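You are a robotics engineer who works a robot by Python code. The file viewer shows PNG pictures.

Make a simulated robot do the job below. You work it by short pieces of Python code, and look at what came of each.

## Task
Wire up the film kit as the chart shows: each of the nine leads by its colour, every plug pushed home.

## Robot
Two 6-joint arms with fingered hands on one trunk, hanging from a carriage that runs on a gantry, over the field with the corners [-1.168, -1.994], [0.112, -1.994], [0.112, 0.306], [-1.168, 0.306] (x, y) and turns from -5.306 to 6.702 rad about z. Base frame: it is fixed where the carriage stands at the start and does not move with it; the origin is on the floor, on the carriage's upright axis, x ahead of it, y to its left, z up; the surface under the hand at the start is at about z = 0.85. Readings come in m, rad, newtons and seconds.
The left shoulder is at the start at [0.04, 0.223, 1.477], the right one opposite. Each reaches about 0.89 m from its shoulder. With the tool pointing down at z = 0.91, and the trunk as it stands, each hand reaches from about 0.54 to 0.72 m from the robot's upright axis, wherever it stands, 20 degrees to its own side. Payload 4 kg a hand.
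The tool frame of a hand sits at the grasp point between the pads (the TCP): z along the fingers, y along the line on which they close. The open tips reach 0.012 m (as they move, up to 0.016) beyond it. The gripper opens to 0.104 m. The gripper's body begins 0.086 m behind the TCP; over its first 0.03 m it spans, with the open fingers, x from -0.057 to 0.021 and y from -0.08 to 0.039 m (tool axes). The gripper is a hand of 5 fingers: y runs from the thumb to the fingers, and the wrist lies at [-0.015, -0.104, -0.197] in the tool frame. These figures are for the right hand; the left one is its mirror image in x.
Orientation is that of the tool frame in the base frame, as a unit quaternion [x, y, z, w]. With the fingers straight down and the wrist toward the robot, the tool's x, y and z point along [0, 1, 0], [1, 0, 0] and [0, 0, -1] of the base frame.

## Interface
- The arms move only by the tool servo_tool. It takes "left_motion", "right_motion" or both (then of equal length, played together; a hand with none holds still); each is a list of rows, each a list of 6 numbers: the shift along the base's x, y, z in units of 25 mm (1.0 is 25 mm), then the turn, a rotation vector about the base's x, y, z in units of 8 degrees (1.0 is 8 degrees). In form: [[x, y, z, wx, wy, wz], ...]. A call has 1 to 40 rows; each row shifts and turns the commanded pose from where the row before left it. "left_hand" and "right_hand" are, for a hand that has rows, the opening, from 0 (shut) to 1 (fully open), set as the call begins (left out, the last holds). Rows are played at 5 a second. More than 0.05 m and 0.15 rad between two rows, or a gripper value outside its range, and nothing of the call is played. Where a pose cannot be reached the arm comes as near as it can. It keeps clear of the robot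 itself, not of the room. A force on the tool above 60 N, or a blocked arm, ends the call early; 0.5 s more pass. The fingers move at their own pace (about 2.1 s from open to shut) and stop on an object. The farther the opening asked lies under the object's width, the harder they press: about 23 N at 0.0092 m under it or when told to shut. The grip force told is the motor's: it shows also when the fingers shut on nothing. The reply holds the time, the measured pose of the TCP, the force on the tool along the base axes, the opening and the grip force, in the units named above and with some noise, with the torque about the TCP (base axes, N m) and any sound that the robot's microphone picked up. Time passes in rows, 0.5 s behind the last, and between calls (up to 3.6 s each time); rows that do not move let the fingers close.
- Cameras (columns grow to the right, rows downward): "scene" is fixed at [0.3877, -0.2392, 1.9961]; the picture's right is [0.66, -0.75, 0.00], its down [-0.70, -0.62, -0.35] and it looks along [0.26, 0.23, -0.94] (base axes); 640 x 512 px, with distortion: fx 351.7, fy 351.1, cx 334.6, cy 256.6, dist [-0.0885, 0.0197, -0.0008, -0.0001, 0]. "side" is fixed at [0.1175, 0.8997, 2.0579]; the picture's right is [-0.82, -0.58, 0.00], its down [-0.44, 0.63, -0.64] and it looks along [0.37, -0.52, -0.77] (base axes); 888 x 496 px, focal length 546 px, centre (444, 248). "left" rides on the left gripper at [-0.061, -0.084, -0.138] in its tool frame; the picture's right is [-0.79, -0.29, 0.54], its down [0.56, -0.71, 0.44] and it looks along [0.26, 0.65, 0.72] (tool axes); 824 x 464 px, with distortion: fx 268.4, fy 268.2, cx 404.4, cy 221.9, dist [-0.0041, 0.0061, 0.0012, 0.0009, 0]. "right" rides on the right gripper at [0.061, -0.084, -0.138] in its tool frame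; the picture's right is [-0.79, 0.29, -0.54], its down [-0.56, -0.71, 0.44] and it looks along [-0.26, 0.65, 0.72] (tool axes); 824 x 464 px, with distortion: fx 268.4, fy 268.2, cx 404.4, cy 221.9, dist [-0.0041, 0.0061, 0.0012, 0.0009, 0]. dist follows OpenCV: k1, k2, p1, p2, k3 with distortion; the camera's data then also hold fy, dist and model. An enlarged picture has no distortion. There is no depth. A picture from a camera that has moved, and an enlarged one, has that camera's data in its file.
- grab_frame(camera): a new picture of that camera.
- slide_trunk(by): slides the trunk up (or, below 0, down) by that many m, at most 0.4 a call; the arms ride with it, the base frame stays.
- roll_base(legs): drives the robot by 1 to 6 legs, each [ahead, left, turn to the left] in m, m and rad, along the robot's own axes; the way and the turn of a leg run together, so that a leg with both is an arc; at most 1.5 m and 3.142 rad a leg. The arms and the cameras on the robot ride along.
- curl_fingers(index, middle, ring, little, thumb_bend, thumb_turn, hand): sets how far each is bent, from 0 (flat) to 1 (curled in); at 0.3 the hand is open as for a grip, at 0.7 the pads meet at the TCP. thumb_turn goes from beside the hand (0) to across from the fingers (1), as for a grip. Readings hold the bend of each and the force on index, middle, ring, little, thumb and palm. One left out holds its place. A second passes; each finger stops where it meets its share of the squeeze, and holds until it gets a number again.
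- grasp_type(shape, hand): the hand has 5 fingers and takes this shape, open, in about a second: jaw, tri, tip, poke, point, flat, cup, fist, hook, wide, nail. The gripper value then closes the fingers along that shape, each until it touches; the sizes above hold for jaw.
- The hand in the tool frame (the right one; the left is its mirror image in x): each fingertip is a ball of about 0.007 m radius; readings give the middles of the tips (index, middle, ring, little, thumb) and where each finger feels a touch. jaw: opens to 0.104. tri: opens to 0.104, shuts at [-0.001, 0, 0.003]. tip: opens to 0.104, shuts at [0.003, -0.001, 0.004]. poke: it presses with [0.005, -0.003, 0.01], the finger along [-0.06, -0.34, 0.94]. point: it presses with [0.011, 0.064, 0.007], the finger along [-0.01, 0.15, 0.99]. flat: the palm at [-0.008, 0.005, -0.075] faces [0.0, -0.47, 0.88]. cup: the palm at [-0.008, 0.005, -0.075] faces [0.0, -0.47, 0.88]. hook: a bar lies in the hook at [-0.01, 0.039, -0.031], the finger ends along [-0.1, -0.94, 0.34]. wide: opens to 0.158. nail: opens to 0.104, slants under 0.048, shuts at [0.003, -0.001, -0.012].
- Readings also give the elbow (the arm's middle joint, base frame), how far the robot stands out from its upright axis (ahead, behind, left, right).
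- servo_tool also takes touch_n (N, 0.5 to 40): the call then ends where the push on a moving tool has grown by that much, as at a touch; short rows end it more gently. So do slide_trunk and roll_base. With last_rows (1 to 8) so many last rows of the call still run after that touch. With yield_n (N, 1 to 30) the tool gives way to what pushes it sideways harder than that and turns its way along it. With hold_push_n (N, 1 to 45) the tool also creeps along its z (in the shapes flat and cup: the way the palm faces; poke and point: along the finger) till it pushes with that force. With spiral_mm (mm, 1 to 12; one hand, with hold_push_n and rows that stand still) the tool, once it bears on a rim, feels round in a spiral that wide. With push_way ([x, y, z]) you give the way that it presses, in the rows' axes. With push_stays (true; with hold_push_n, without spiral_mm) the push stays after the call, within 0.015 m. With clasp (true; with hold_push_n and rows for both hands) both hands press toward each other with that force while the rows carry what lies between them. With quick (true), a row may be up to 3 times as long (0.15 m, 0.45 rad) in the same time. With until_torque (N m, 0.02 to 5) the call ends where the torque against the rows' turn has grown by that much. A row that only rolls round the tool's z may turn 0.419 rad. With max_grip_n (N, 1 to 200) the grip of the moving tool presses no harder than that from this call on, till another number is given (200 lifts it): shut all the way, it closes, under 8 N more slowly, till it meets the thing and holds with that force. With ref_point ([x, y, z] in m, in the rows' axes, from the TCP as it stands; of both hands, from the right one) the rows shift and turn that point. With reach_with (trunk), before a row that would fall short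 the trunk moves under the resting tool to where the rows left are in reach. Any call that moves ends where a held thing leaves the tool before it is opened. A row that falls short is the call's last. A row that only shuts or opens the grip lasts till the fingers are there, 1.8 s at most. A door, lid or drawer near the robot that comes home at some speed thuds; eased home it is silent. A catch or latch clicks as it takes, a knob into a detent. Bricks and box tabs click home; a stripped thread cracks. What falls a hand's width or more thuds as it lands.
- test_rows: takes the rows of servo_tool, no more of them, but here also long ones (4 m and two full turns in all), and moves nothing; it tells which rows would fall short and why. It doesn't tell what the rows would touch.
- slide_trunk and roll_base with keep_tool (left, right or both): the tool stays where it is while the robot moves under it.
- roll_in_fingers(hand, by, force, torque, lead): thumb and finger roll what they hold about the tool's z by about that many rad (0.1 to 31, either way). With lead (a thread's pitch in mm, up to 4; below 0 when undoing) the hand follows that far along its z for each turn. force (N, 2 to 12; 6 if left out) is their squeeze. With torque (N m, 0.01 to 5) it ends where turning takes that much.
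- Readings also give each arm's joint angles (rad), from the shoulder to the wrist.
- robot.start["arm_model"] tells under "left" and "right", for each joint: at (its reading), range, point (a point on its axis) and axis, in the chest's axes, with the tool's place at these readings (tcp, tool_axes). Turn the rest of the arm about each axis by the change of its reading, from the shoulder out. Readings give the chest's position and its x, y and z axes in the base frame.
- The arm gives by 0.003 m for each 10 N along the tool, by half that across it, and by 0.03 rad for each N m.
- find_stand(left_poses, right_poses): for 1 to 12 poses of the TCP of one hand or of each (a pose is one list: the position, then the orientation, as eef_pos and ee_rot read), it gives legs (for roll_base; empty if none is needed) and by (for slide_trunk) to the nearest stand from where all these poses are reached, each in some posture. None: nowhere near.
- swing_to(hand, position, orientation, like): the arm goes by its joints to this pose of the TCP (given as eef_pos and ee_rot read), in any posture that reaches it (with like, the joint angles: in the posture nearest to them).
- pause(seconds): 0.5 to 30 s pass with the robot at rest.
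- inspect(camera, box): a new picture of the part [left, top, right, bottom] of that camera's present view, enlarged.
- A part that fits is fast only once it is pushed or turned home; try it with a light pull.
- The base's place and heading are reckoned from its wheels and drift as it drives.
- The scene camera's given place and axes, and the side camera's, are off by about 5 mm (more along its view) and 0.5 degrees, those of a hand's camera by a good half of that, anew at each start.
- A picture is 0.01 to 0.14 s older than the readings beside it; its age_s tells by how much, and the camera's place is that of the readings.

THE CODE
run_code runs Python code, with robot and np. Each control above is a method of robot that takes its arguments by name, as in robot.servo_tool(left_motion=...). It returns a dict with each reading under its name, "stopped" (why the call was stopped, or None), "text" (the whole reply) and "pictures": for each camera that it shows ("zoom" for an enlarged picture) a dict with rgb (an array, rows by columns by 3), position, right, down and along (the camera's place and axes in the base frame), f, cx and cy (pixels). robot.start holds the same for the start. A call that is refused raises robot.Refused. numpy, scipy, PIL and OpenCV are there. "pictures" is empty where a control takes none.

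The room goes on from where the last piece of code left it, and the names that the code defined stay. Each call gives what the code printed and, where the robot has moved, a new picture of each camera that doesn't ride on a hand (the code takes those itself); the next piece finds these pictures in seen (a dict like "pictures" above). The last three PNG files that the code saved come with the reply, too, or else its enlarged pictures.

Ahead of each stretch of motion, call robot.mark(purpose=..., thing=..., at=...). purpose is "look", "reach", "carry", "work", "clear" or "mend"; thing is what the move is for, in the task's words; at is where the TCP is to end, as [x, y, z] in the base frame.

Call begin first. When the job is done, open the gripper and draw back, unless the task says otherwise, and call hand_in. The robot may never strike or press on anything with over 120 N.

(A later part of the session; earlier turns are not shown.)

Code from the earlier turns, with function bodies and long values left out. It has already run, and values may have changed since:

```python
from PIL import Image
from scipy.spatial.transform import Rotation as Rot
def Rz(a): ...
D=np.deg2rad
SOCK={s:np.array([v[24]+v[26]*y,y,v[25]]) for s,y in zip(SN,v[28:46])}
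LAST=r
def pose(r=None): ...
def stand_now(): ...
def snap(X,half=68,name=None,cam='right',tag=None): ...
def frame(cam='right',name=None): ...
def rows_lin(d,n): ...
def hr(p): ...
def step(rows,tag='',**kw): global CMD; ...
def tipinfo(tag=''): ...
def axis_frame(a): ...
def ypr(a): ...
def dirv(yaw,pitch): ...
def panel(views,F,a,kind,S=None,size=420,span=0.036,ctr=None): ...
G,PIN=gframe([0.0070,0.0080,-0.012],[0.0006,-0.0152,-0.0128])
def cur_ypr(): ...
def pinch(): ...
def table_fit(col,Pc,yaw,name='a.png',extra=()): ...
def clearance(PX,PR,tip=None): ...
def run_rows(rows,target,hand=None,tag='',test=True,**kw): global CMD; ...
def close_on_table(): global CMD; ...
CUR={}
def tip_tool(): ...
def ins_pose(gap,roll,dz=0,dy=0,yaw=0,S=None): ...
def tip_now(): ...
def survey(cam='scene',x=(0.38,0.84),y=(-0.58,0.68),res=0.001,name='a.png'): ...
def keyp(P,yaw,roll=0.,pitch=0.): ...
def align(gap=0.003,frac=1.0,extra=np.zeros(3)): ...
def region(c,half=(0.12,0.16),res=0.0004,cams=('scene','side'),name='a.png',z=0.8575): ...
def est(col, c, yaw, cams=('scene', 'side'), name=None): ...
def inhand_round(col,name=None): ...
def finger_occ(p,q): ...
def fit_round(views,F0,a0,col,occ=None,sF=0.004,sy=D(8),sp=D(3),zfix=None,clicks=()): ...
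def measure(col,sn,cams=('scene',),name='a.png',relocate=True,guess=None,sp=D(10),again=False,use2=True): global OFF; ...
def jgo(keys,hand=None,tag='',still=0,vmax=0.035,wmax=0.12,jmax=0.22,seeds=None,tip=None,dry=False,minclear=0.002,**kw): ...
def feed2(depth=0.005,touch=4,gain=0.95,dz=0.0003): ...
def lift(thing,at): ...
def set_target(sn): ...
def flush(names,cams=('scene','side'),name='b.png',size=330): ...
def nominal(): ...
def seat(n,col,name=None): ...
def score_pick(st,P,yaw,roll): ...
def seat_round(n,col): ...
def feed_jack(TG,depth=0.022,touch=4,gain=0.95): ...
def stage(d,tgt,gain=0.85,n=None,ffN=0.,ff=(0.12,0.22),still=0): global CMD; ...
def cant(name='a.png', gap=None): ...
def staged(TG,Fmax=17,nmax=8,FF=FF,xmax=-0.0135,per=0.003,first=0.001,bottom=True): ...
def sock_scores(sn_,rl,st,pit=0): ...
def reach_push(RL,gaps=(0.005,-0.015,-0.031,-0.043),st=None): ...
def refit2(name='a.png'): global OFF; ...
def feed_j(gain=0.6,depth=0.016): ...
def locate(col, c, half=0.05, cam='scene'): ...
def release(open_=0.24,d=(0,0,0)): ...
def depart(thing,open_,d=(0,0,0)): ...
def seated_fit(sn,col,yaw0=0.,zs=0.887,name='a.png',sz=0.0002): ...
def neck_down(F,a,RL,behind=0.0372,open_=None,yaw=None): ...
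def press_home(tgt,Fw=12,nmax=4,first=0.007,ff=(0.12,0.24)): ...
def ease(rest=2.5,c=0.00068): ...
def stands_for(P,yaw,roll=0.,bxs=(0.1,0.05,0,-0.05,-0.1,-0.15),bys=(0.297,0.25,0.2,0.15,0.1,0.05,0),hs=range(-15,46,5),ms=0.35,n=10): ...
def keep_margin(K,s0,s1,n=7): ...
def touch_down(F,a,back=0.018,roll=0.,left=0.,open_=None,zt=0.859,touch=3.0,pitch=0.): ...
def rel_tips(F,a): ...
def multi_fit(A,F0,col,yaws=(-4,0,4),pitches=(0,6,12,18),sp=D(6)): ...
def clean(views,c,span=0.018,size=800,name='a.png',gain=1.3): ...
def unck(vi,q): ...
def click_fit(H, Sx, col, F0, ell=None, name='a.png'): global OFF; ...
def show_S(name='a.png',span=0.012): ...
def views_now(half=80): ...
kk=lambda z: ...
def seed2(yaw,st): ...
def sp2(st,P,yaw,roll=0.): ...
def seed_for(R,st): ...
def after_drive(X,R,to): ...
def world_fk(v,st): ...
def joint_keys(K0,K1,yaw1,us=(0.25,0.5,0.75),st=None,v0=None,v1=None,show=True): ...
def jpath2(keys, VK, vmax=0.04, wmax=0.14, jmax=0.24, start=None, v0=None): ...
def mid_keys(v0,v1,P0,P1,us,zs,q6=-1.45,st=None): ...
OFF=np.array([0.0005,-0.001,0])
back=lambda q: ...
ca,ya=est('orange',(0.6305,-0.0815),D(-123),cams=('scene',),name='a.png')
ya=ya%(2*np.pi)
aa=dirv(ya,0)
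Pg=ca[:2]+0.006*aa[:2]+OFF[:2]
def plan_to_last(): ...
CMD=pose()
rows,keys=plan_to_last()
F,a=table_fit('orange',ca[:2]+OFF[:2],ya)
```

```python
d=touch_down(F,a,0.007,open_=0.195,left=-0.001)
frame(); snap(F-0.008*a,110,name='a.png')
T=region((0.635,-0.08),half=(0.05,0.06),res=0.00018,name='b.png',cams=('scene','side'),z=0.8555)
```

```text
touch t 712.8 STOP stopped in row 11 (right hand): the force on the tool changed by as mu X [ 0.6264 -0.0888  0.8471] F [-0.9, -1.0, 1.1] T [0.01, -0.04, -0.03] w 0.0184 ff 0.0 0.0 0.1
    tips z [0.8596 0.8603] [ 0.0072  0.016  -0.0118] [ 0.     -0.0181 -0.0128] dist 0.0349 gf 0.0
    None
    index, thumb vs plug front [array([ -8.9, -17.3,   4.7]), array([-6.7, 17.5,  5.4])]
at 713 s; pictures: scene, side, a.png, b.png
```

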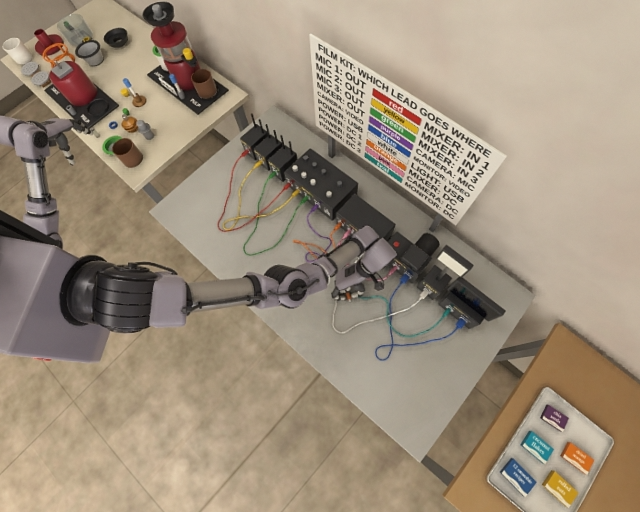

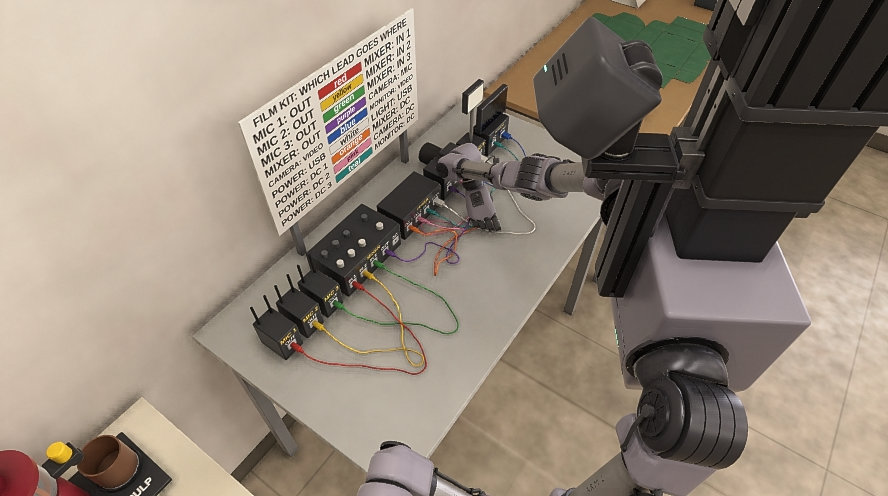

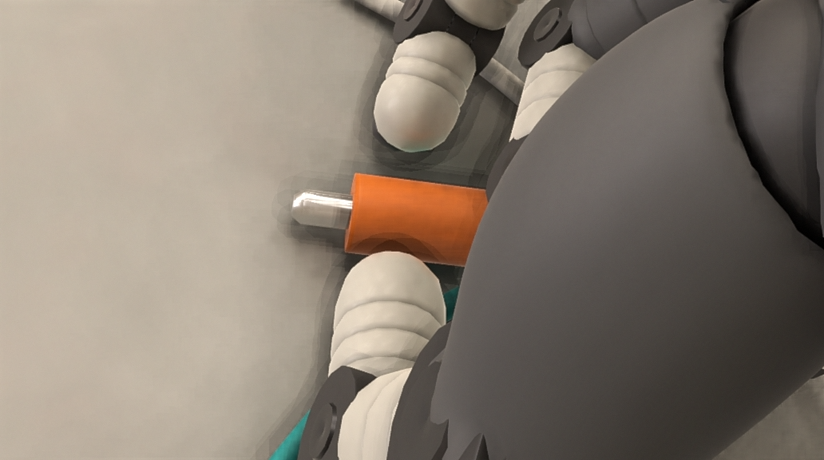

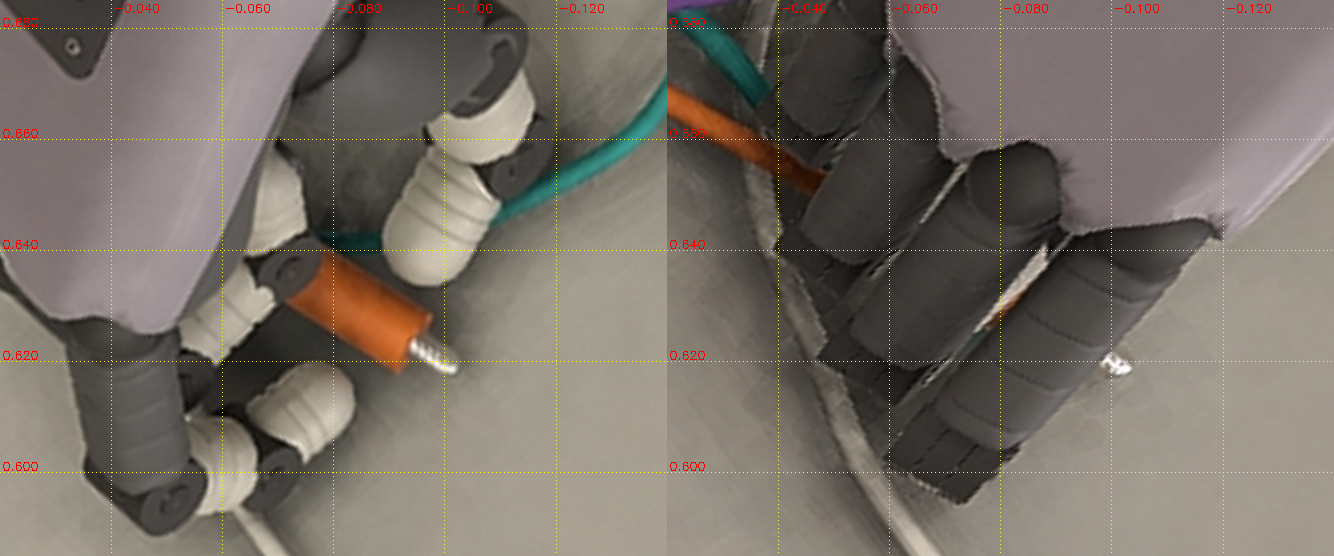

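```python
fr=axis_frame(a); dv=-0.0115*a-0.002*fr[:,1]; dv[2]=-0.001
rows=np.array(rows_lin(-0.0115*a,4)); rows[0,:3]+=(-0.002*fr[:,1]+[0,0,-0.001])/0.025
step(list(rows)+[[0]*6],'slide'); tipinfo(); rel_tips(F,a); print(LAST.get('right_touch'))
frame(); A=hr(snap(F-0.012*a,110,name='a.png'))
T=region((0.635,-0.08),half=(0.05,0.06),res=0.00015,name='b.png',cams=('scene',),z=0.8555)
F3,a3,info=fit_round([A],F,a,'orange',finger_occ,zfix=0.00005,sp=D(0.1)); print(np.round(axis_frame(a).T@(F3-F)*1000,1),ypr(a3),info); d=rel_tips(F3,a3)
```

```text
slide t 714.0   X [ 0.6299 -0.0804  0.8465] F [-1.5, -2.8, 5.5] T [-0.05, -0.1, -0.08] w 0.0202 ff 0.0 0.1 0.1
    tips z [0.8589 0.8607] [ 0.0072  0.016  -0.0118] [ 0.0012 -0.0192 -0.0133] dist 0.0357 gf 0.0
    index, thumb vs plug front [array([-17.9, -18.8,   4.1]), array([-14.5,  16.8,   5.8])]
None
[ 0.6  0.5 -0. ] [-114.3   -0. ] [(87, 102)]
    index, thumb vs plug front [array([-20.8, -16.7,   4.1]), array([-12.8,  18.1,   5.8])]
at 714 s; pictures: scene, side, a.png, b.png
```

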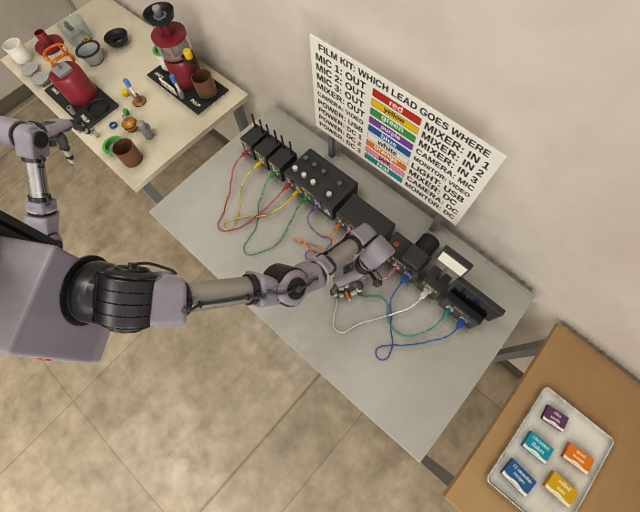

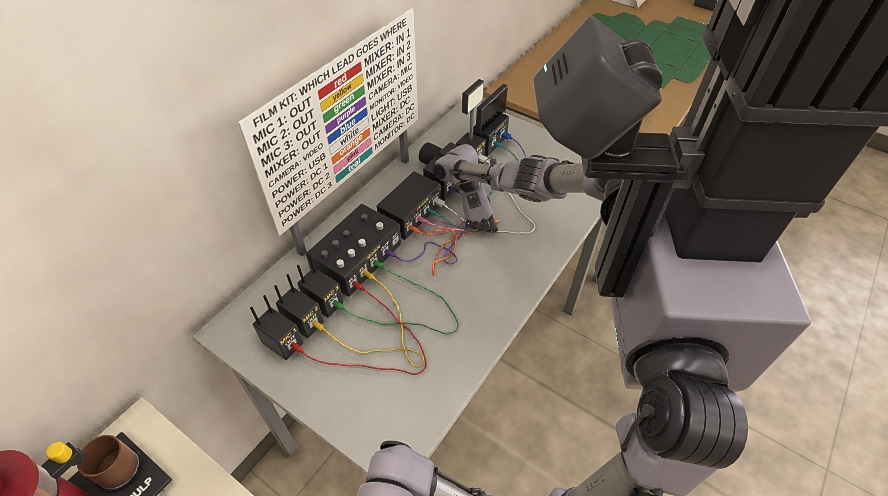

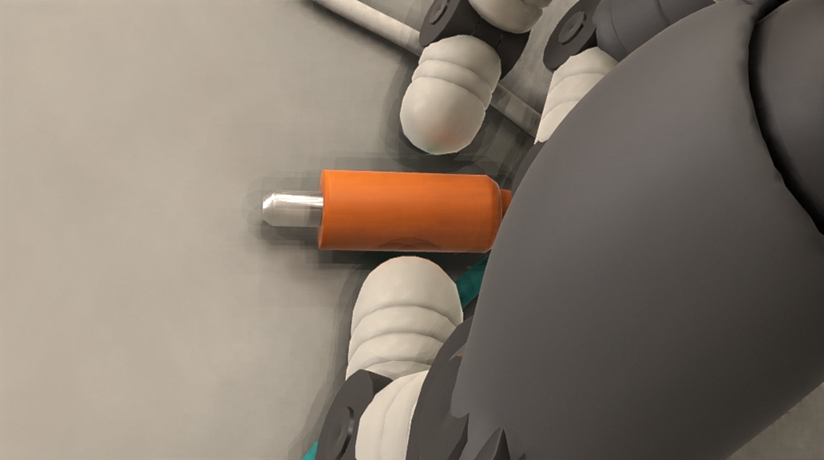

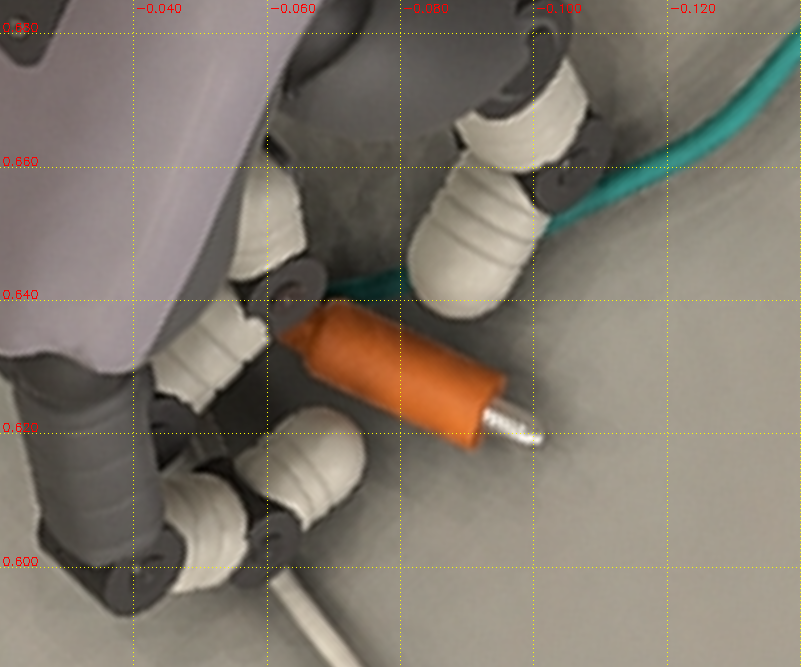

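```python
F,a=F3,a3
P=pinch(); X,R=pose(); dy=np.arctan2(a[1],a[0])-cur_ypr()[0]; dy=(dy+np.pi)%(2*np.pi)-np.pi; print(np.rad2deg(dy))
Pt=F-0.0185*a; Pt[2]=P[2]+0.001; Xn=Pt+Rz(dy)@(X-P)
rows=[list((Xn-X)/2/0.025)+[0,0,dy/2/D(8)]]*2
t=robot.test_rows(right_motion=rows); print(t['text'][:120])
step(rows+[[0]*6],'turn',right_hand=0.16); rel_tips(F,a)
close_on_table(); rel_tips(F,a)
T=region((0.635,-0.08),half=(0.04,0.05),res=0.00013,name='b.png',cams=('scene',),z=0.8555); frame(); snap(F-0.012*a,100,name='a.png')
```

```text
7.551645201534707
every row is in reach
right fingertips at the last pose, as now bent (base frame): [[0.615, -0.067, 0.859], [0.646, -0.0
turn t 715.0   X [ 0.6297 -0.0768  0.8477] F [-0.2, -1.1, 1.8] T [0.03, -0.05, 0.01] w 0.0177 ff 0.1 0.0 0.1
    index, thumb vs plug front [array([-21.9, -17.8,   5.1]), array([-18.6,  14.4,   5.8])]
close t 717.1   X [ 0.6295 -0.0769  0.8475] F [-0.2, -1.6, 2.3] T [0.01, -0.06, 0.0] w 0.0109 ff 1.9 2.0 0.0
    tips z [0.8613 0.8616] [ 0.0078  0.0122 -0.0128] [ 0.0006 -0.0097 -0.0141] dist 0.0231 gf 5.3
    index, thumb vs plug front [array([-20.4, -15.4,   6.5]), array([-21.6,   7.7,   6.7])]
at 717 s; pictures: scene, side, b.png, a.png
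```

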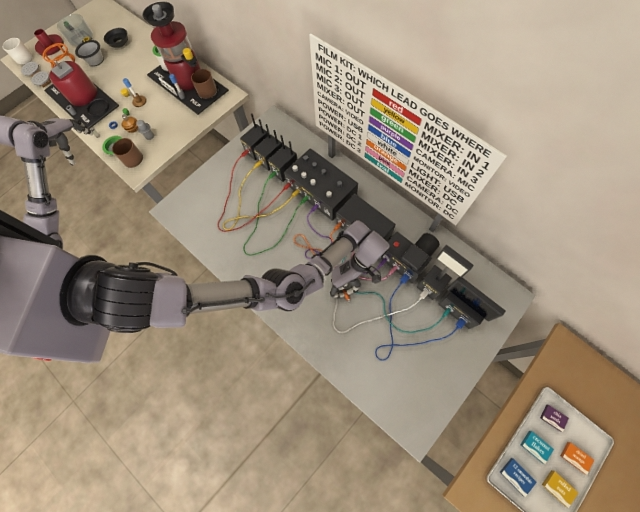

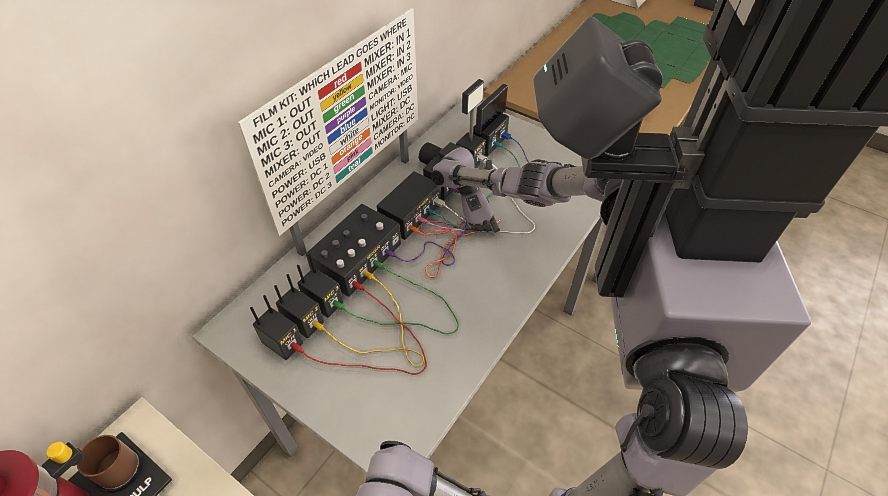

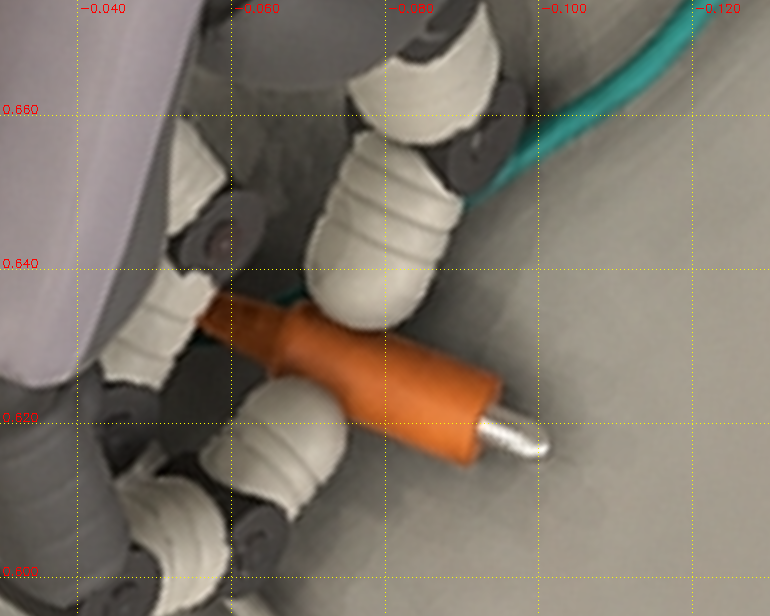

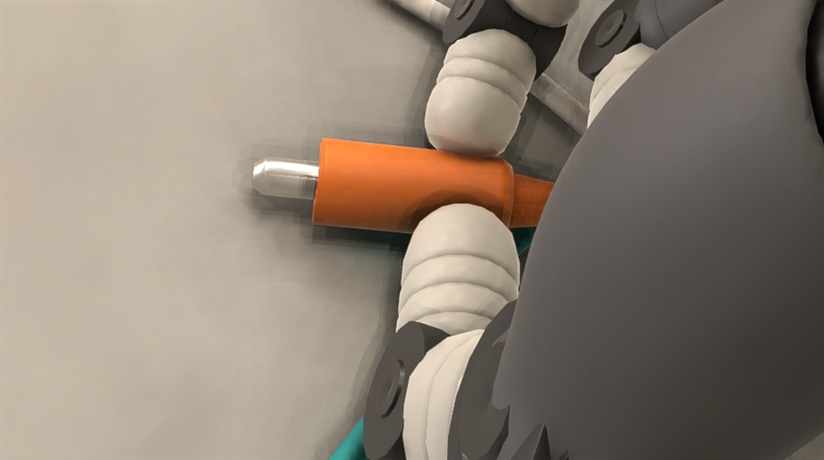

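```python
step([[0,0,-0.002/0.025,0,0,0],[0]*6],'sink'); tipinfo(); rel_tips(F,a)
lift('orange lead',SOCK['MDC']-[0.02,0,0.015])
inhand_round('orange','a.png')
T=region((0.635,-0.08),half=(0.07,0.08),res=0.00022,name='b.png',cams=('scene','side'),z=0.8555)
```

```text
sink t 717.8   X [ 0.6299 -0.0777  0.8464] F [-1.8, -0.3, 8.7] T [0.02, -0.11, -0.01] w 0.0111 ff 5.3 4.1 0.1
    tips z [0.8602 0.8608] [ 0.0078  0.0122 -0.0128] [ 0.0019 -0.0093 -0.014 ] dist 0.0223 gf 4.8
    index, thumb vs plug front [array([-19.8, -14.7,   5.4]), array([-20. ,   7.6,   6. ])]
lift t 718.7   X [ 0.6287 -0.0755  0.8685] F [0.4, 0.3, -0.2] T [-0.02, 0.01, 0.03] w 0.0078 ff 8.4 8.3 0.1
    tips z [0.8816 0.8813] [ 0.0077  0.012  -0.012 ] [ 0.0009 -0.0086 -0.0127] dist 0.0217 gf 10.3
in hand [(72, 83)] [21.4 -3.3 -0.3] [ 0.902 -0.273  0.333] guess [19.3 -3.6 -3.4]
at 719 s; pictures: scene, side, a.png, b.png
```

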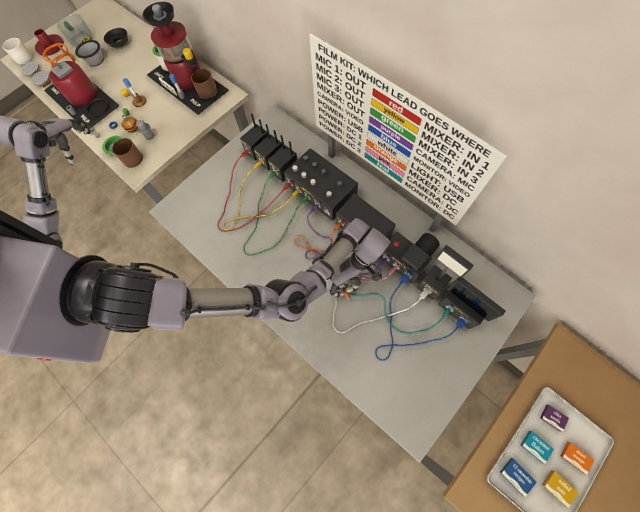

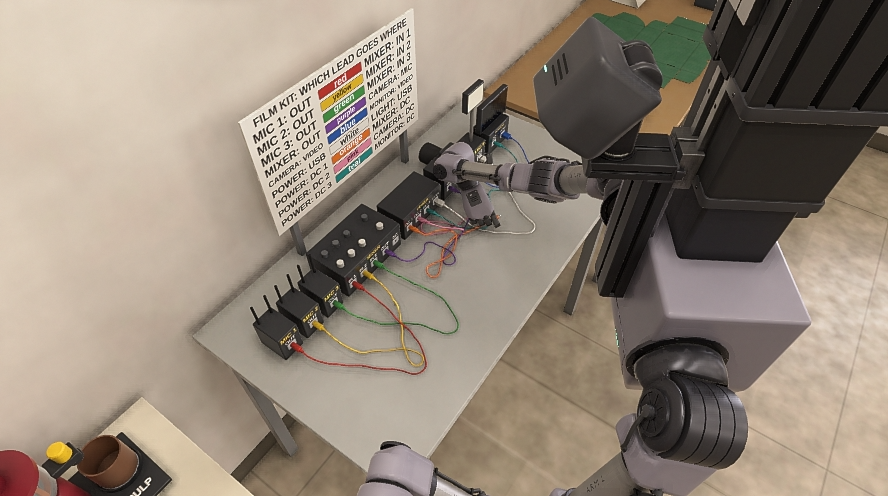

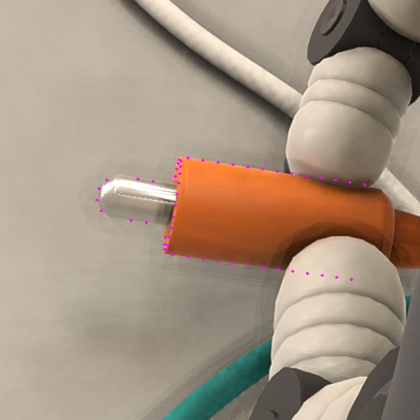

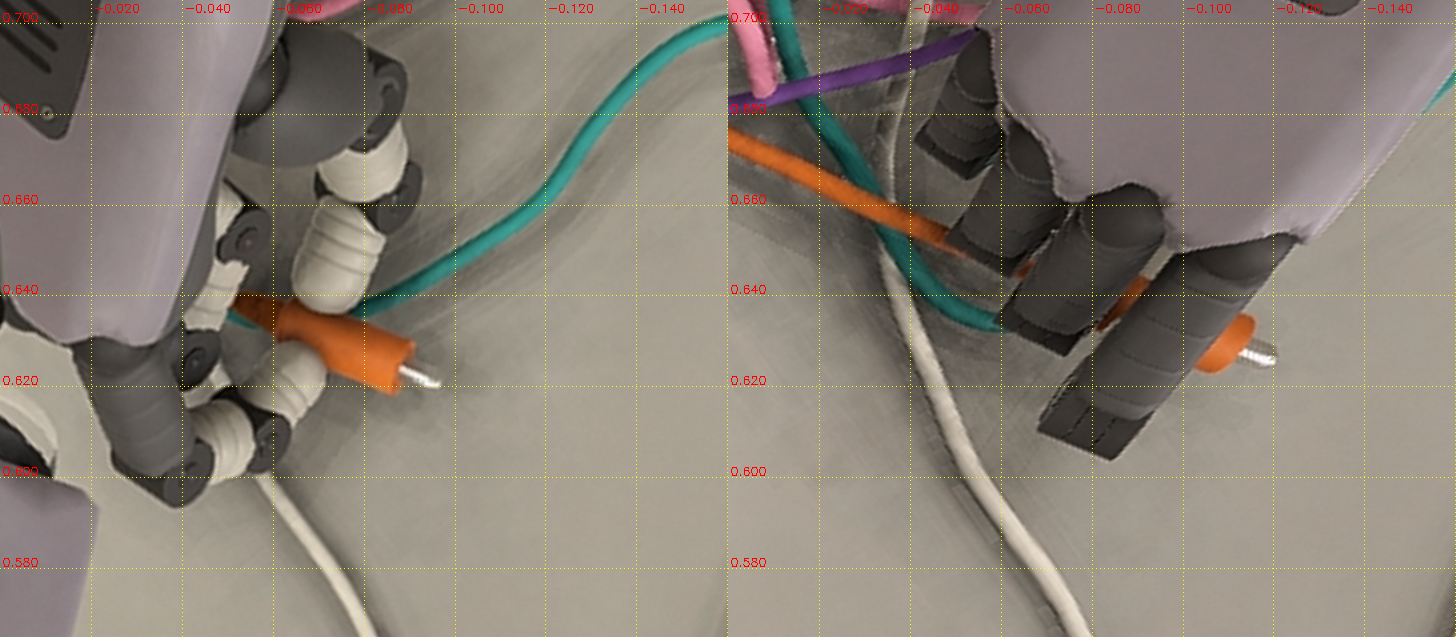

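```python
OFF=np.array([0.001,-0.001,0]); set_target('MDC'); CUR['S'][2]=0.889; CUR['zs']=0.889; RL=D(15.5)
X,R=pose(); P=pinch(); Q=Rot.from_rotvec(D(7)*(R@CUR['a'])).as_matrix(); k0=(P+[0.002,0.012,0.035]+Q@(X-P),Q@R); K1=ins_pose(0.05,RL,0.045)
_,v0,v1=joint_keys(k0,K1,0,us=(),show=False); print(np.round(v0,2),np.round(v1,2))
ks,VM=mid_keys(v0,v1,k0[0]+k0[1]@PIN,K1[0]+K1[1]@PIN,(0.25,0.5,0.75),(0.96,0.98,0.965),q6=-1.6)
keys=[k0]+ks+[K1]; VK=[None]+VM+[v1]
rows,PX,PR,info=jpath2(keys,VK); c=clearance(PX[1:],PR[1:],tip_tool()); print(info,c)
assert info['margin']>0.02 and len(rows)<=40 and c[0][0]>0.02
run_rows(rows+[[0]*6]*(len(rows)<40),keys[-1],tag='carry'); tipinfo()
inhand_round('orange','a.png'); print(ypr(pose()[1]@CUR['a']))
T=survey('scene',x=(0.48,0.84),y=(-0.3,0.3),res=0.0005,name='b.png')
```

```text
[ 0.05  0.85  1.28  1.13 -1.9  -1.97] [ 0.22  0.22  1.53 -0.18 -1.85  2.44]
    0.25 [-0.17  0.88  1.79  0.8  -1.6  -0.86] [ 0.656 -0.007  0.96 ] [-154.    5.   42.]
    0.5 [-0.1   0.77  1.86  0.48 -1.6   0.24] [0.678 0.05  0.98 ] [143.  24.  36.]
    0.75 [-0.06  0.55  1.85  0.15 -1.6   1.34] [0.701 0.108 0.965] [71. 14. 13.]
{'n': 37, 'margin': 0.07, 'min_q6': 1.59, 'max_q2': 0.92, 'elbow_z': 1.084, 'end': [0.22, 0.22, 1.53, -0.18, -1.85, 2.44], 'wrow': 0.137} ((0.046, 36, 12, 0), 0.042)
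carry t 726.6   X [0.7213 0.1683 0.9259] F [0.7, 0.5, 0.1] T [0.01, 0.01, 0.01] w 0.0083 ff 8.5 8.3 0.1
    err mm [-1.4  2.4 -1.6] deg [-0.2 -0.2  0.2]
    tips z [0.9351 0.9418] [ 0.0077  0.012  -0.012 ] [ 0.0001 -0.0094 -0.0141] dist 0.0228 gf 10.3
in hand [(82, 84)] [22.1 -3.8 -1.6] [ 0.92  -0.259  0.293] guess [18.8 -4.8 -4.5]
[-1.4  2.3]
at 727 s; pictures: scene, side, a.png, b.png
```

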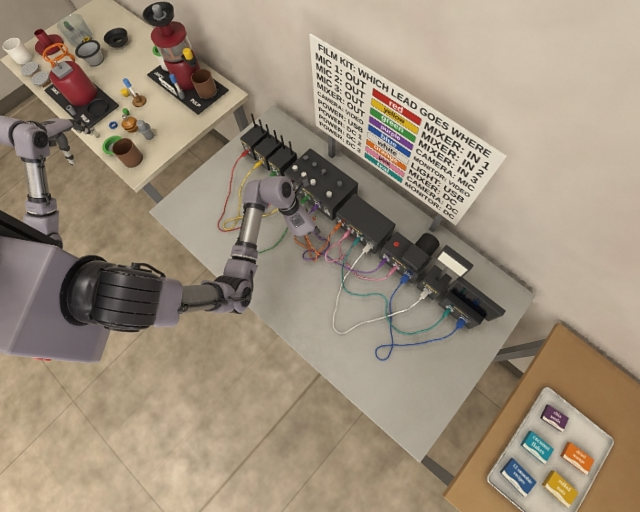

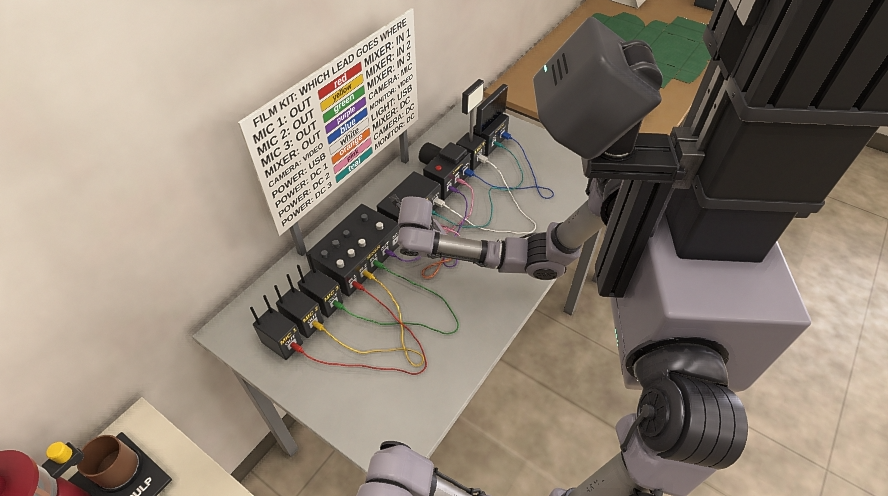

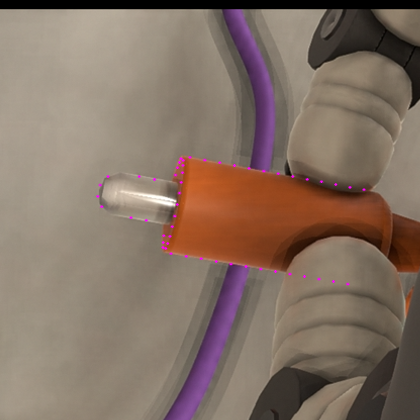

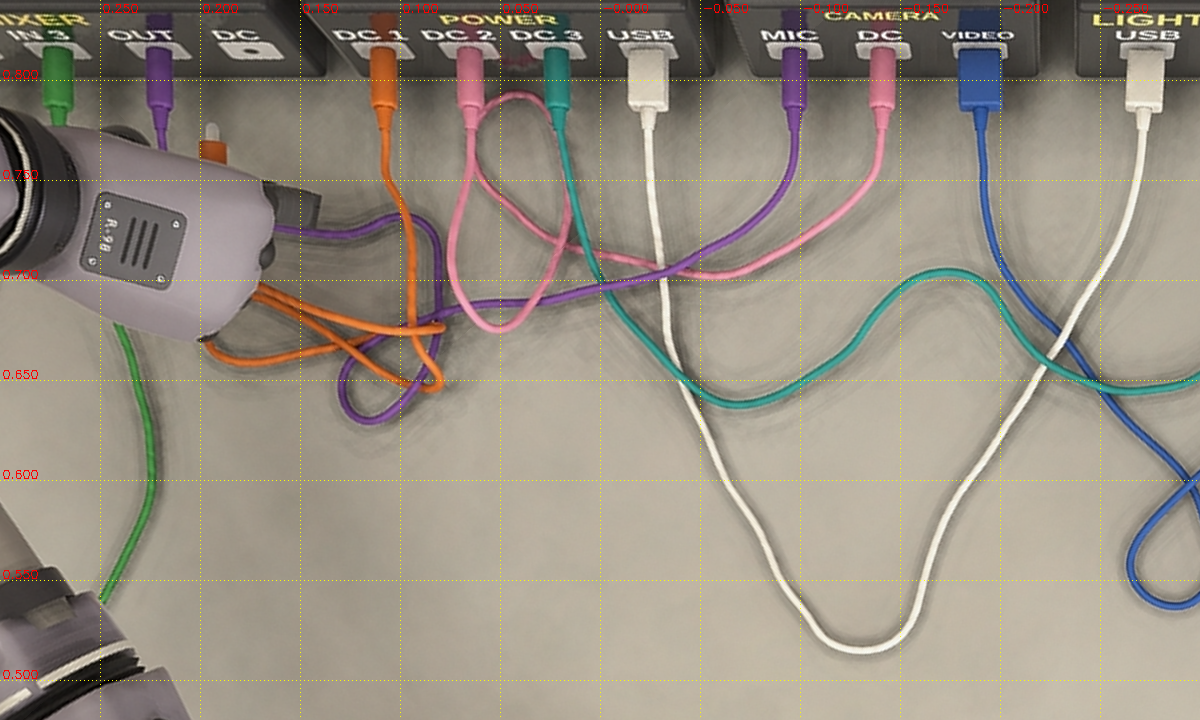

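```python
CMD=(CMD[0]+0.6*(pose()[0]-CMD[0]),CMD[1])
jgo([ins_pose(0.038,RL,0.016),ins_pose(0.028,RL,0.001)],still=1,tip=tip_tool(),tag='front',vmax=0.02)
tipinfo(); F,a,S=measure('orange','MDC'); clean(CUR['views'],F+0.003*a,name='b.png'); show_S('c.png')
```

```text
path {'n': 5, 'margin': 0.16, 'min_q6': 1.7, 'max_q2': 0.22, 'elbow_z': 1.087, 'end': [0.29, 0.22, 1.3, -0.17, -1.7, 2.41]} clear ((0.024, 4, 12, 0), 0.037)
front t 727.9   X [0.7433 0.1644 0.8832] F [-0.1, 0.1, -0.3] T [0.01, 0.0, -0.01] w 0.0084 ff 8.4 8.5 0.1
    err mm [-0.6 -1.   0.5] deg [-0.3 -0.   0.1]
    tips z [0.8924 0.8992] [ 0.0077  0.012  -0.012 ] [ 0.0001 -0.0094 -0.0141] dist 0.0228 gf 10.2
   sockets seen [('MDC', [-0.2, 0.9])]
   tip-S [-29.5  -1.8   1.8] yaw,pitch [-0.2 -2.7] [(77, 84), ('second view', np.float64(-4.2), 23.9, 6.4)] F tool [21.3 -2.1  1.2] a [ 0.911 -0.24   0.335] S [0.803  0.1614 0.885 ]
at 728 s; pictures: scene, side, a.png, b.png, c.png
```

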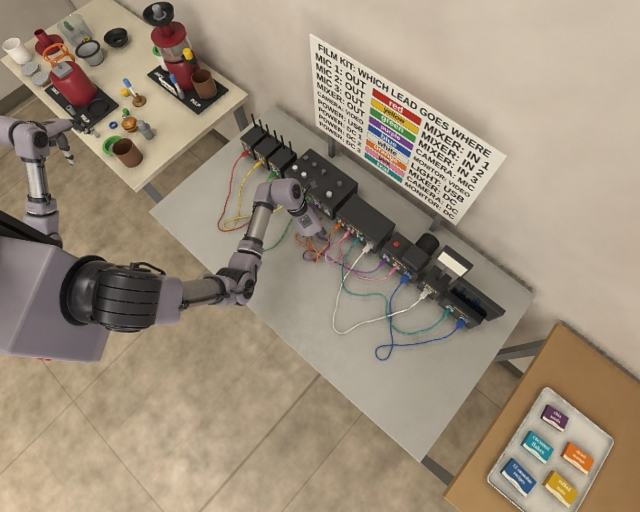

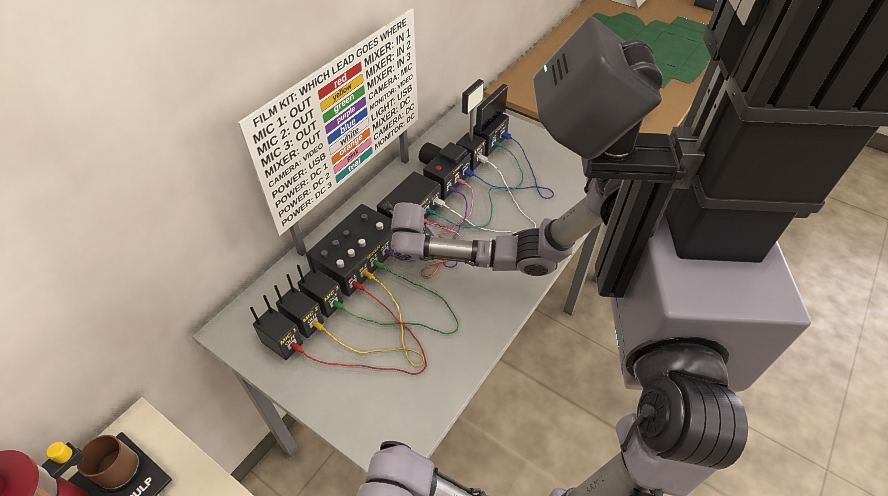

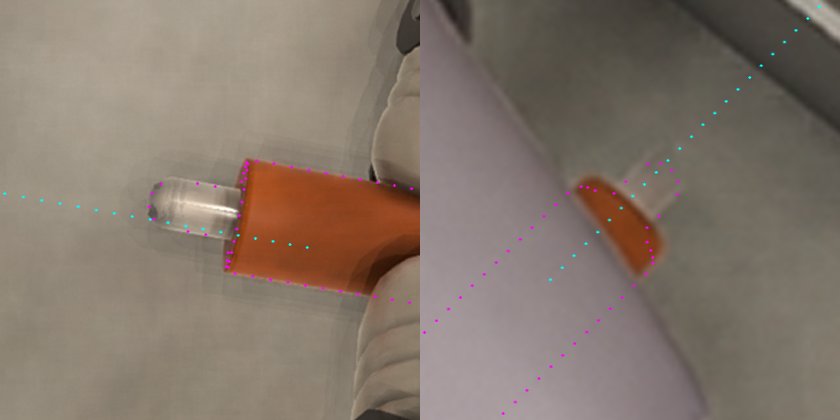

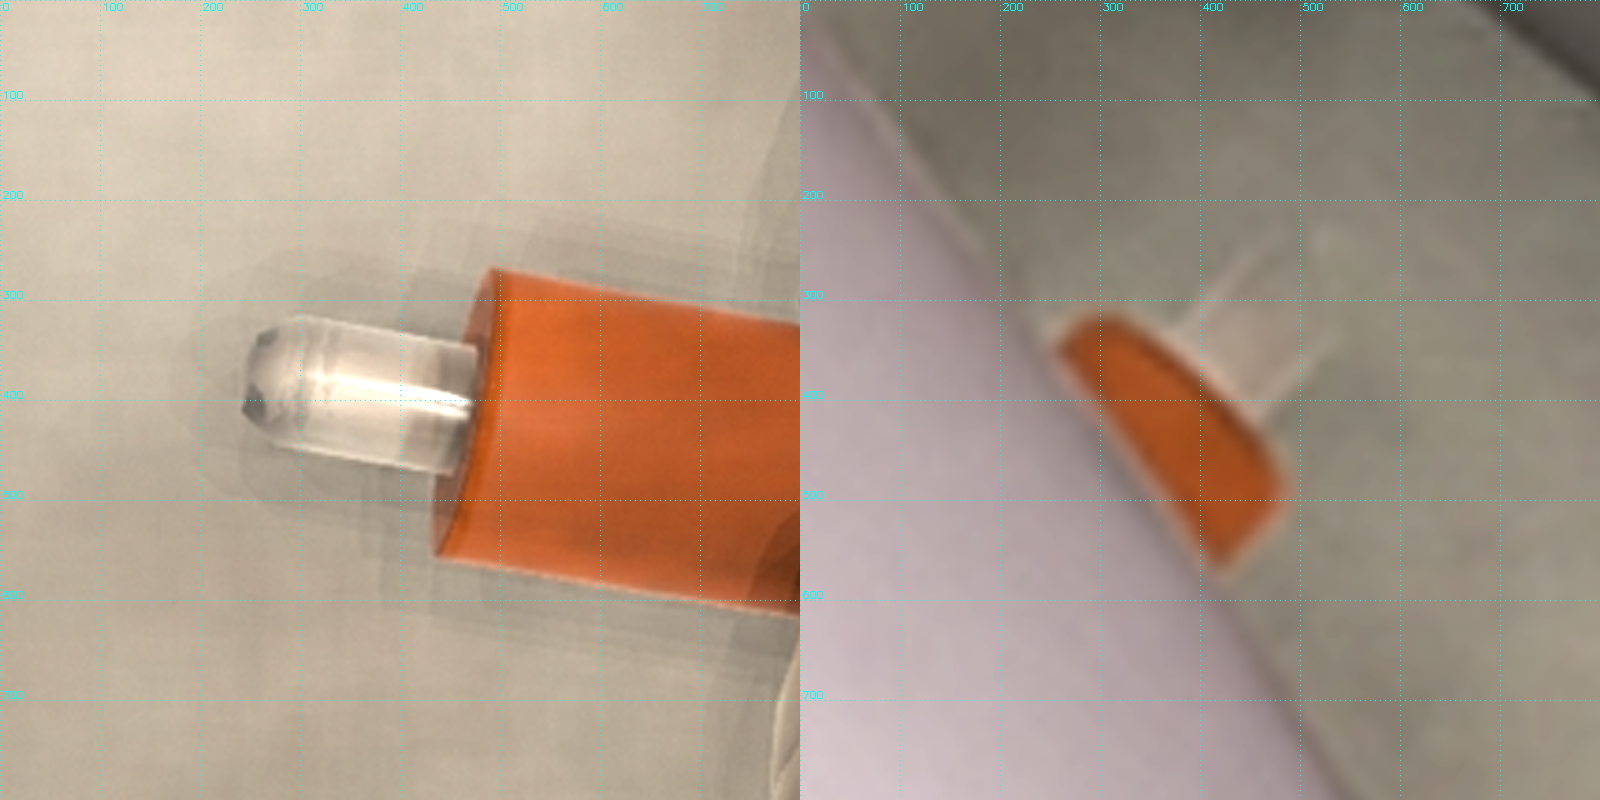

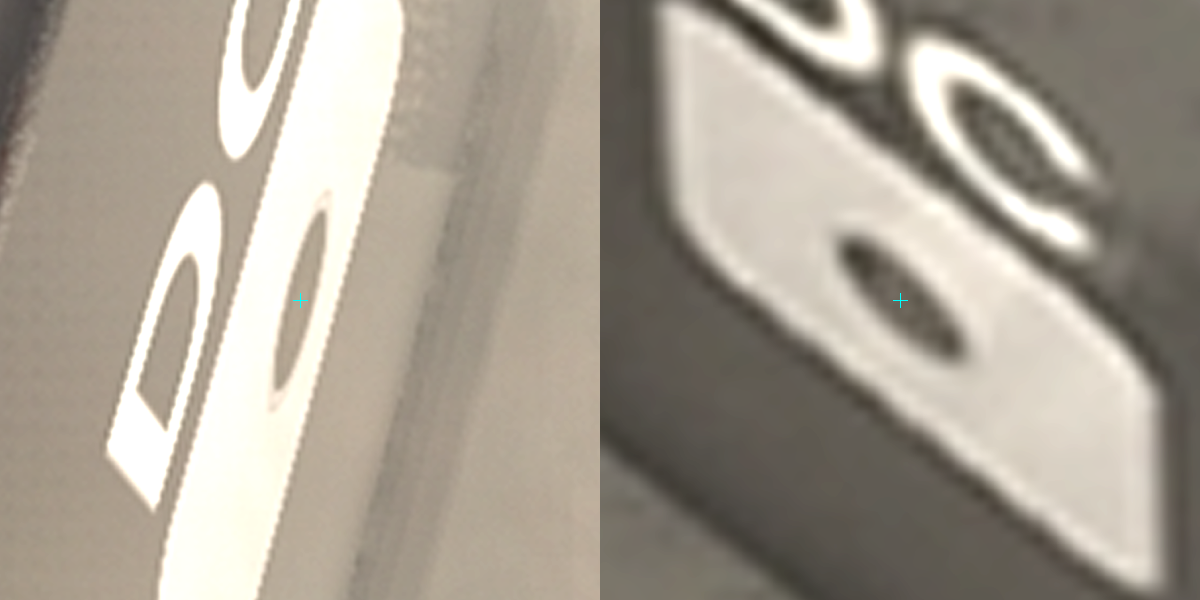

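```python
F,a,S=click_fit([(494,269),(437,556),(245,373)],[(297,308),(487,497),(533,260)],'orange',F,ell=0.094)
```

```text
res [ 0.  -0.3 -1.6 -0.8  2.2 -0.1 -0.4 -3.8 -2.9  0.1  0.1  0.2  0.8 -0.8] 
   tip-S [-28.7  -1.7   2.5] yaw,pitch [-0.1  0.5] F tool [22.  -3.7 -1.5] S [0.8026 0.162  0.888 ] pinch-F [-21.4  -1.2   5.4]
at 728 s; pictures: a.png
```

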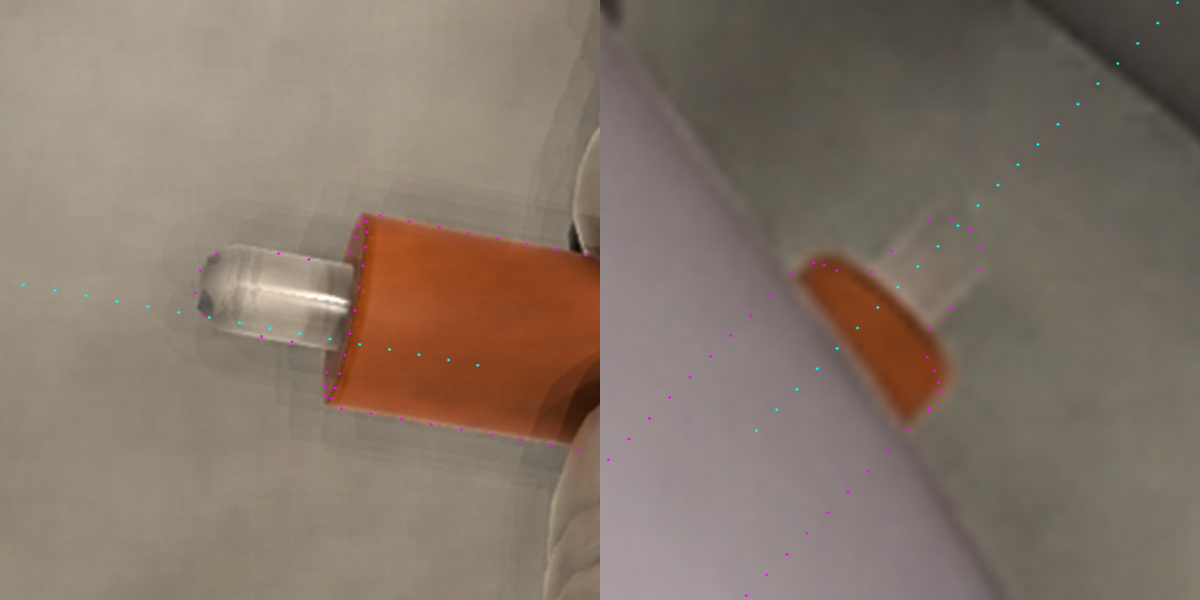

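```python
CUR['S']=CUR['S']+[0,-0.0001,-0.0006]
align(0.0045)
V=views_now(); X,R=pose()
Image.fromarray(panel(V,X+R@CUR['F'],R@CUR['a'],'dc',CUR['S'],size=750,span=0.018,ctr=CUR['S']-[0.011,0,0])).save('a.png')
```

```text
align t 729.1   X [0.7667 0.1657 0.8802] F [0.5, -0.5, 0.1] T [0.01, 0.02, 0.01] w 0.0083 ff 8.4 8.5 0.1
    err mm [-1.1 -0.8  0.1] deg [-0.5  0.  -0.1]
    tip-S by reading [-5.2 -0.3 -0.2]
at 729 s; pictures: scene, side, a.png
```

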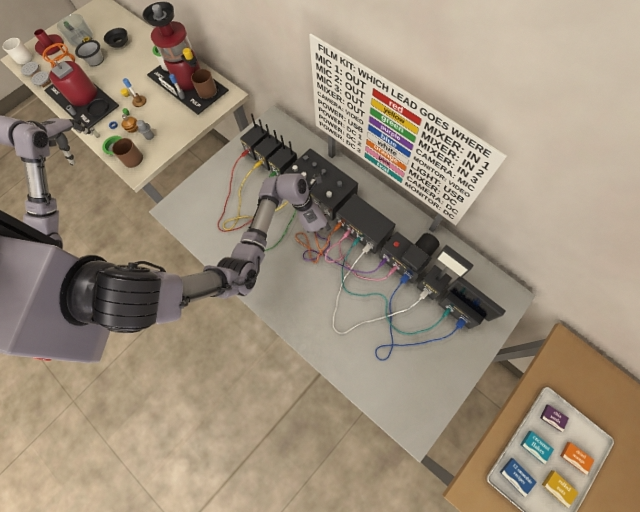

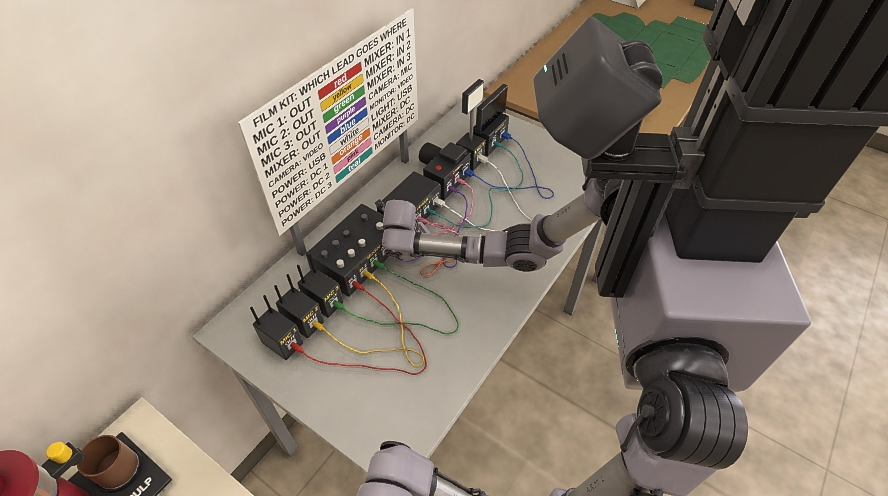

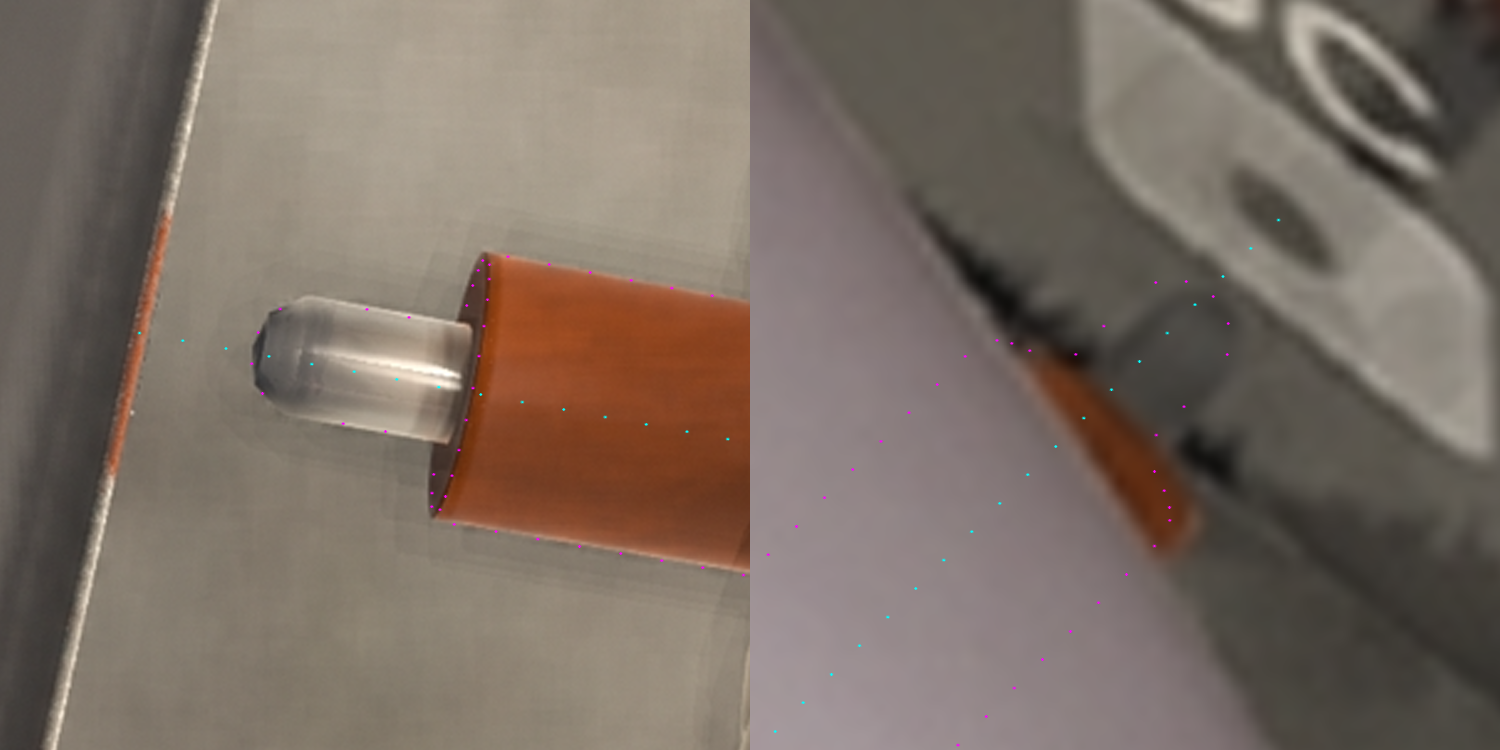

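```python
CUR['S']=CUR['S']+[-0.0003,0.0004,0.001]
robot.mark(purpose='work',thing='orange lead',at=[float(x) for x in np.round(pose()[0]+[0.015,0,0],3)])
TG=nominal(); print(TG,np.round((tip_now()-CUR['S'])*1000,1))
e=feed2(depth=0.005,touch=3.5,dz=0.0)
print(np.round((pinch()-CUR['S'])*1000,1),LAST.get('right_touch'))
V=views_now(); X,R=pose()
Image.fromarray(panel(V,X+R@CUR['F'],R@CUR['a'],'dc',CUR['S'],size=750,span=0.018,ctr=CUR['S']-[0.009,0,0])).save('a.png')
```

```text
[-1.24823956  5.59307169] [-4.9 -0.7 -1.2]
feed t 731.8 STOP stopped in row 10 (right hand): the force on the tool changed by as mu X [0.7757 0.1671 0.8807] F [-0.1, -0.5, -0.2] T [0.01, 0.0, -0.04] w 0.0073 ff 18.3 17.7 0.1
    tip-S by reading [ 4.1  0.7 -0.7]
[-28.2  -0.4   5.5] [[0.0033, 0.0071, -0.0078], None, None, None, [0.0019, -0.0037, -0.0088]]
at 732 s; pictures: scene, side, a.png
```

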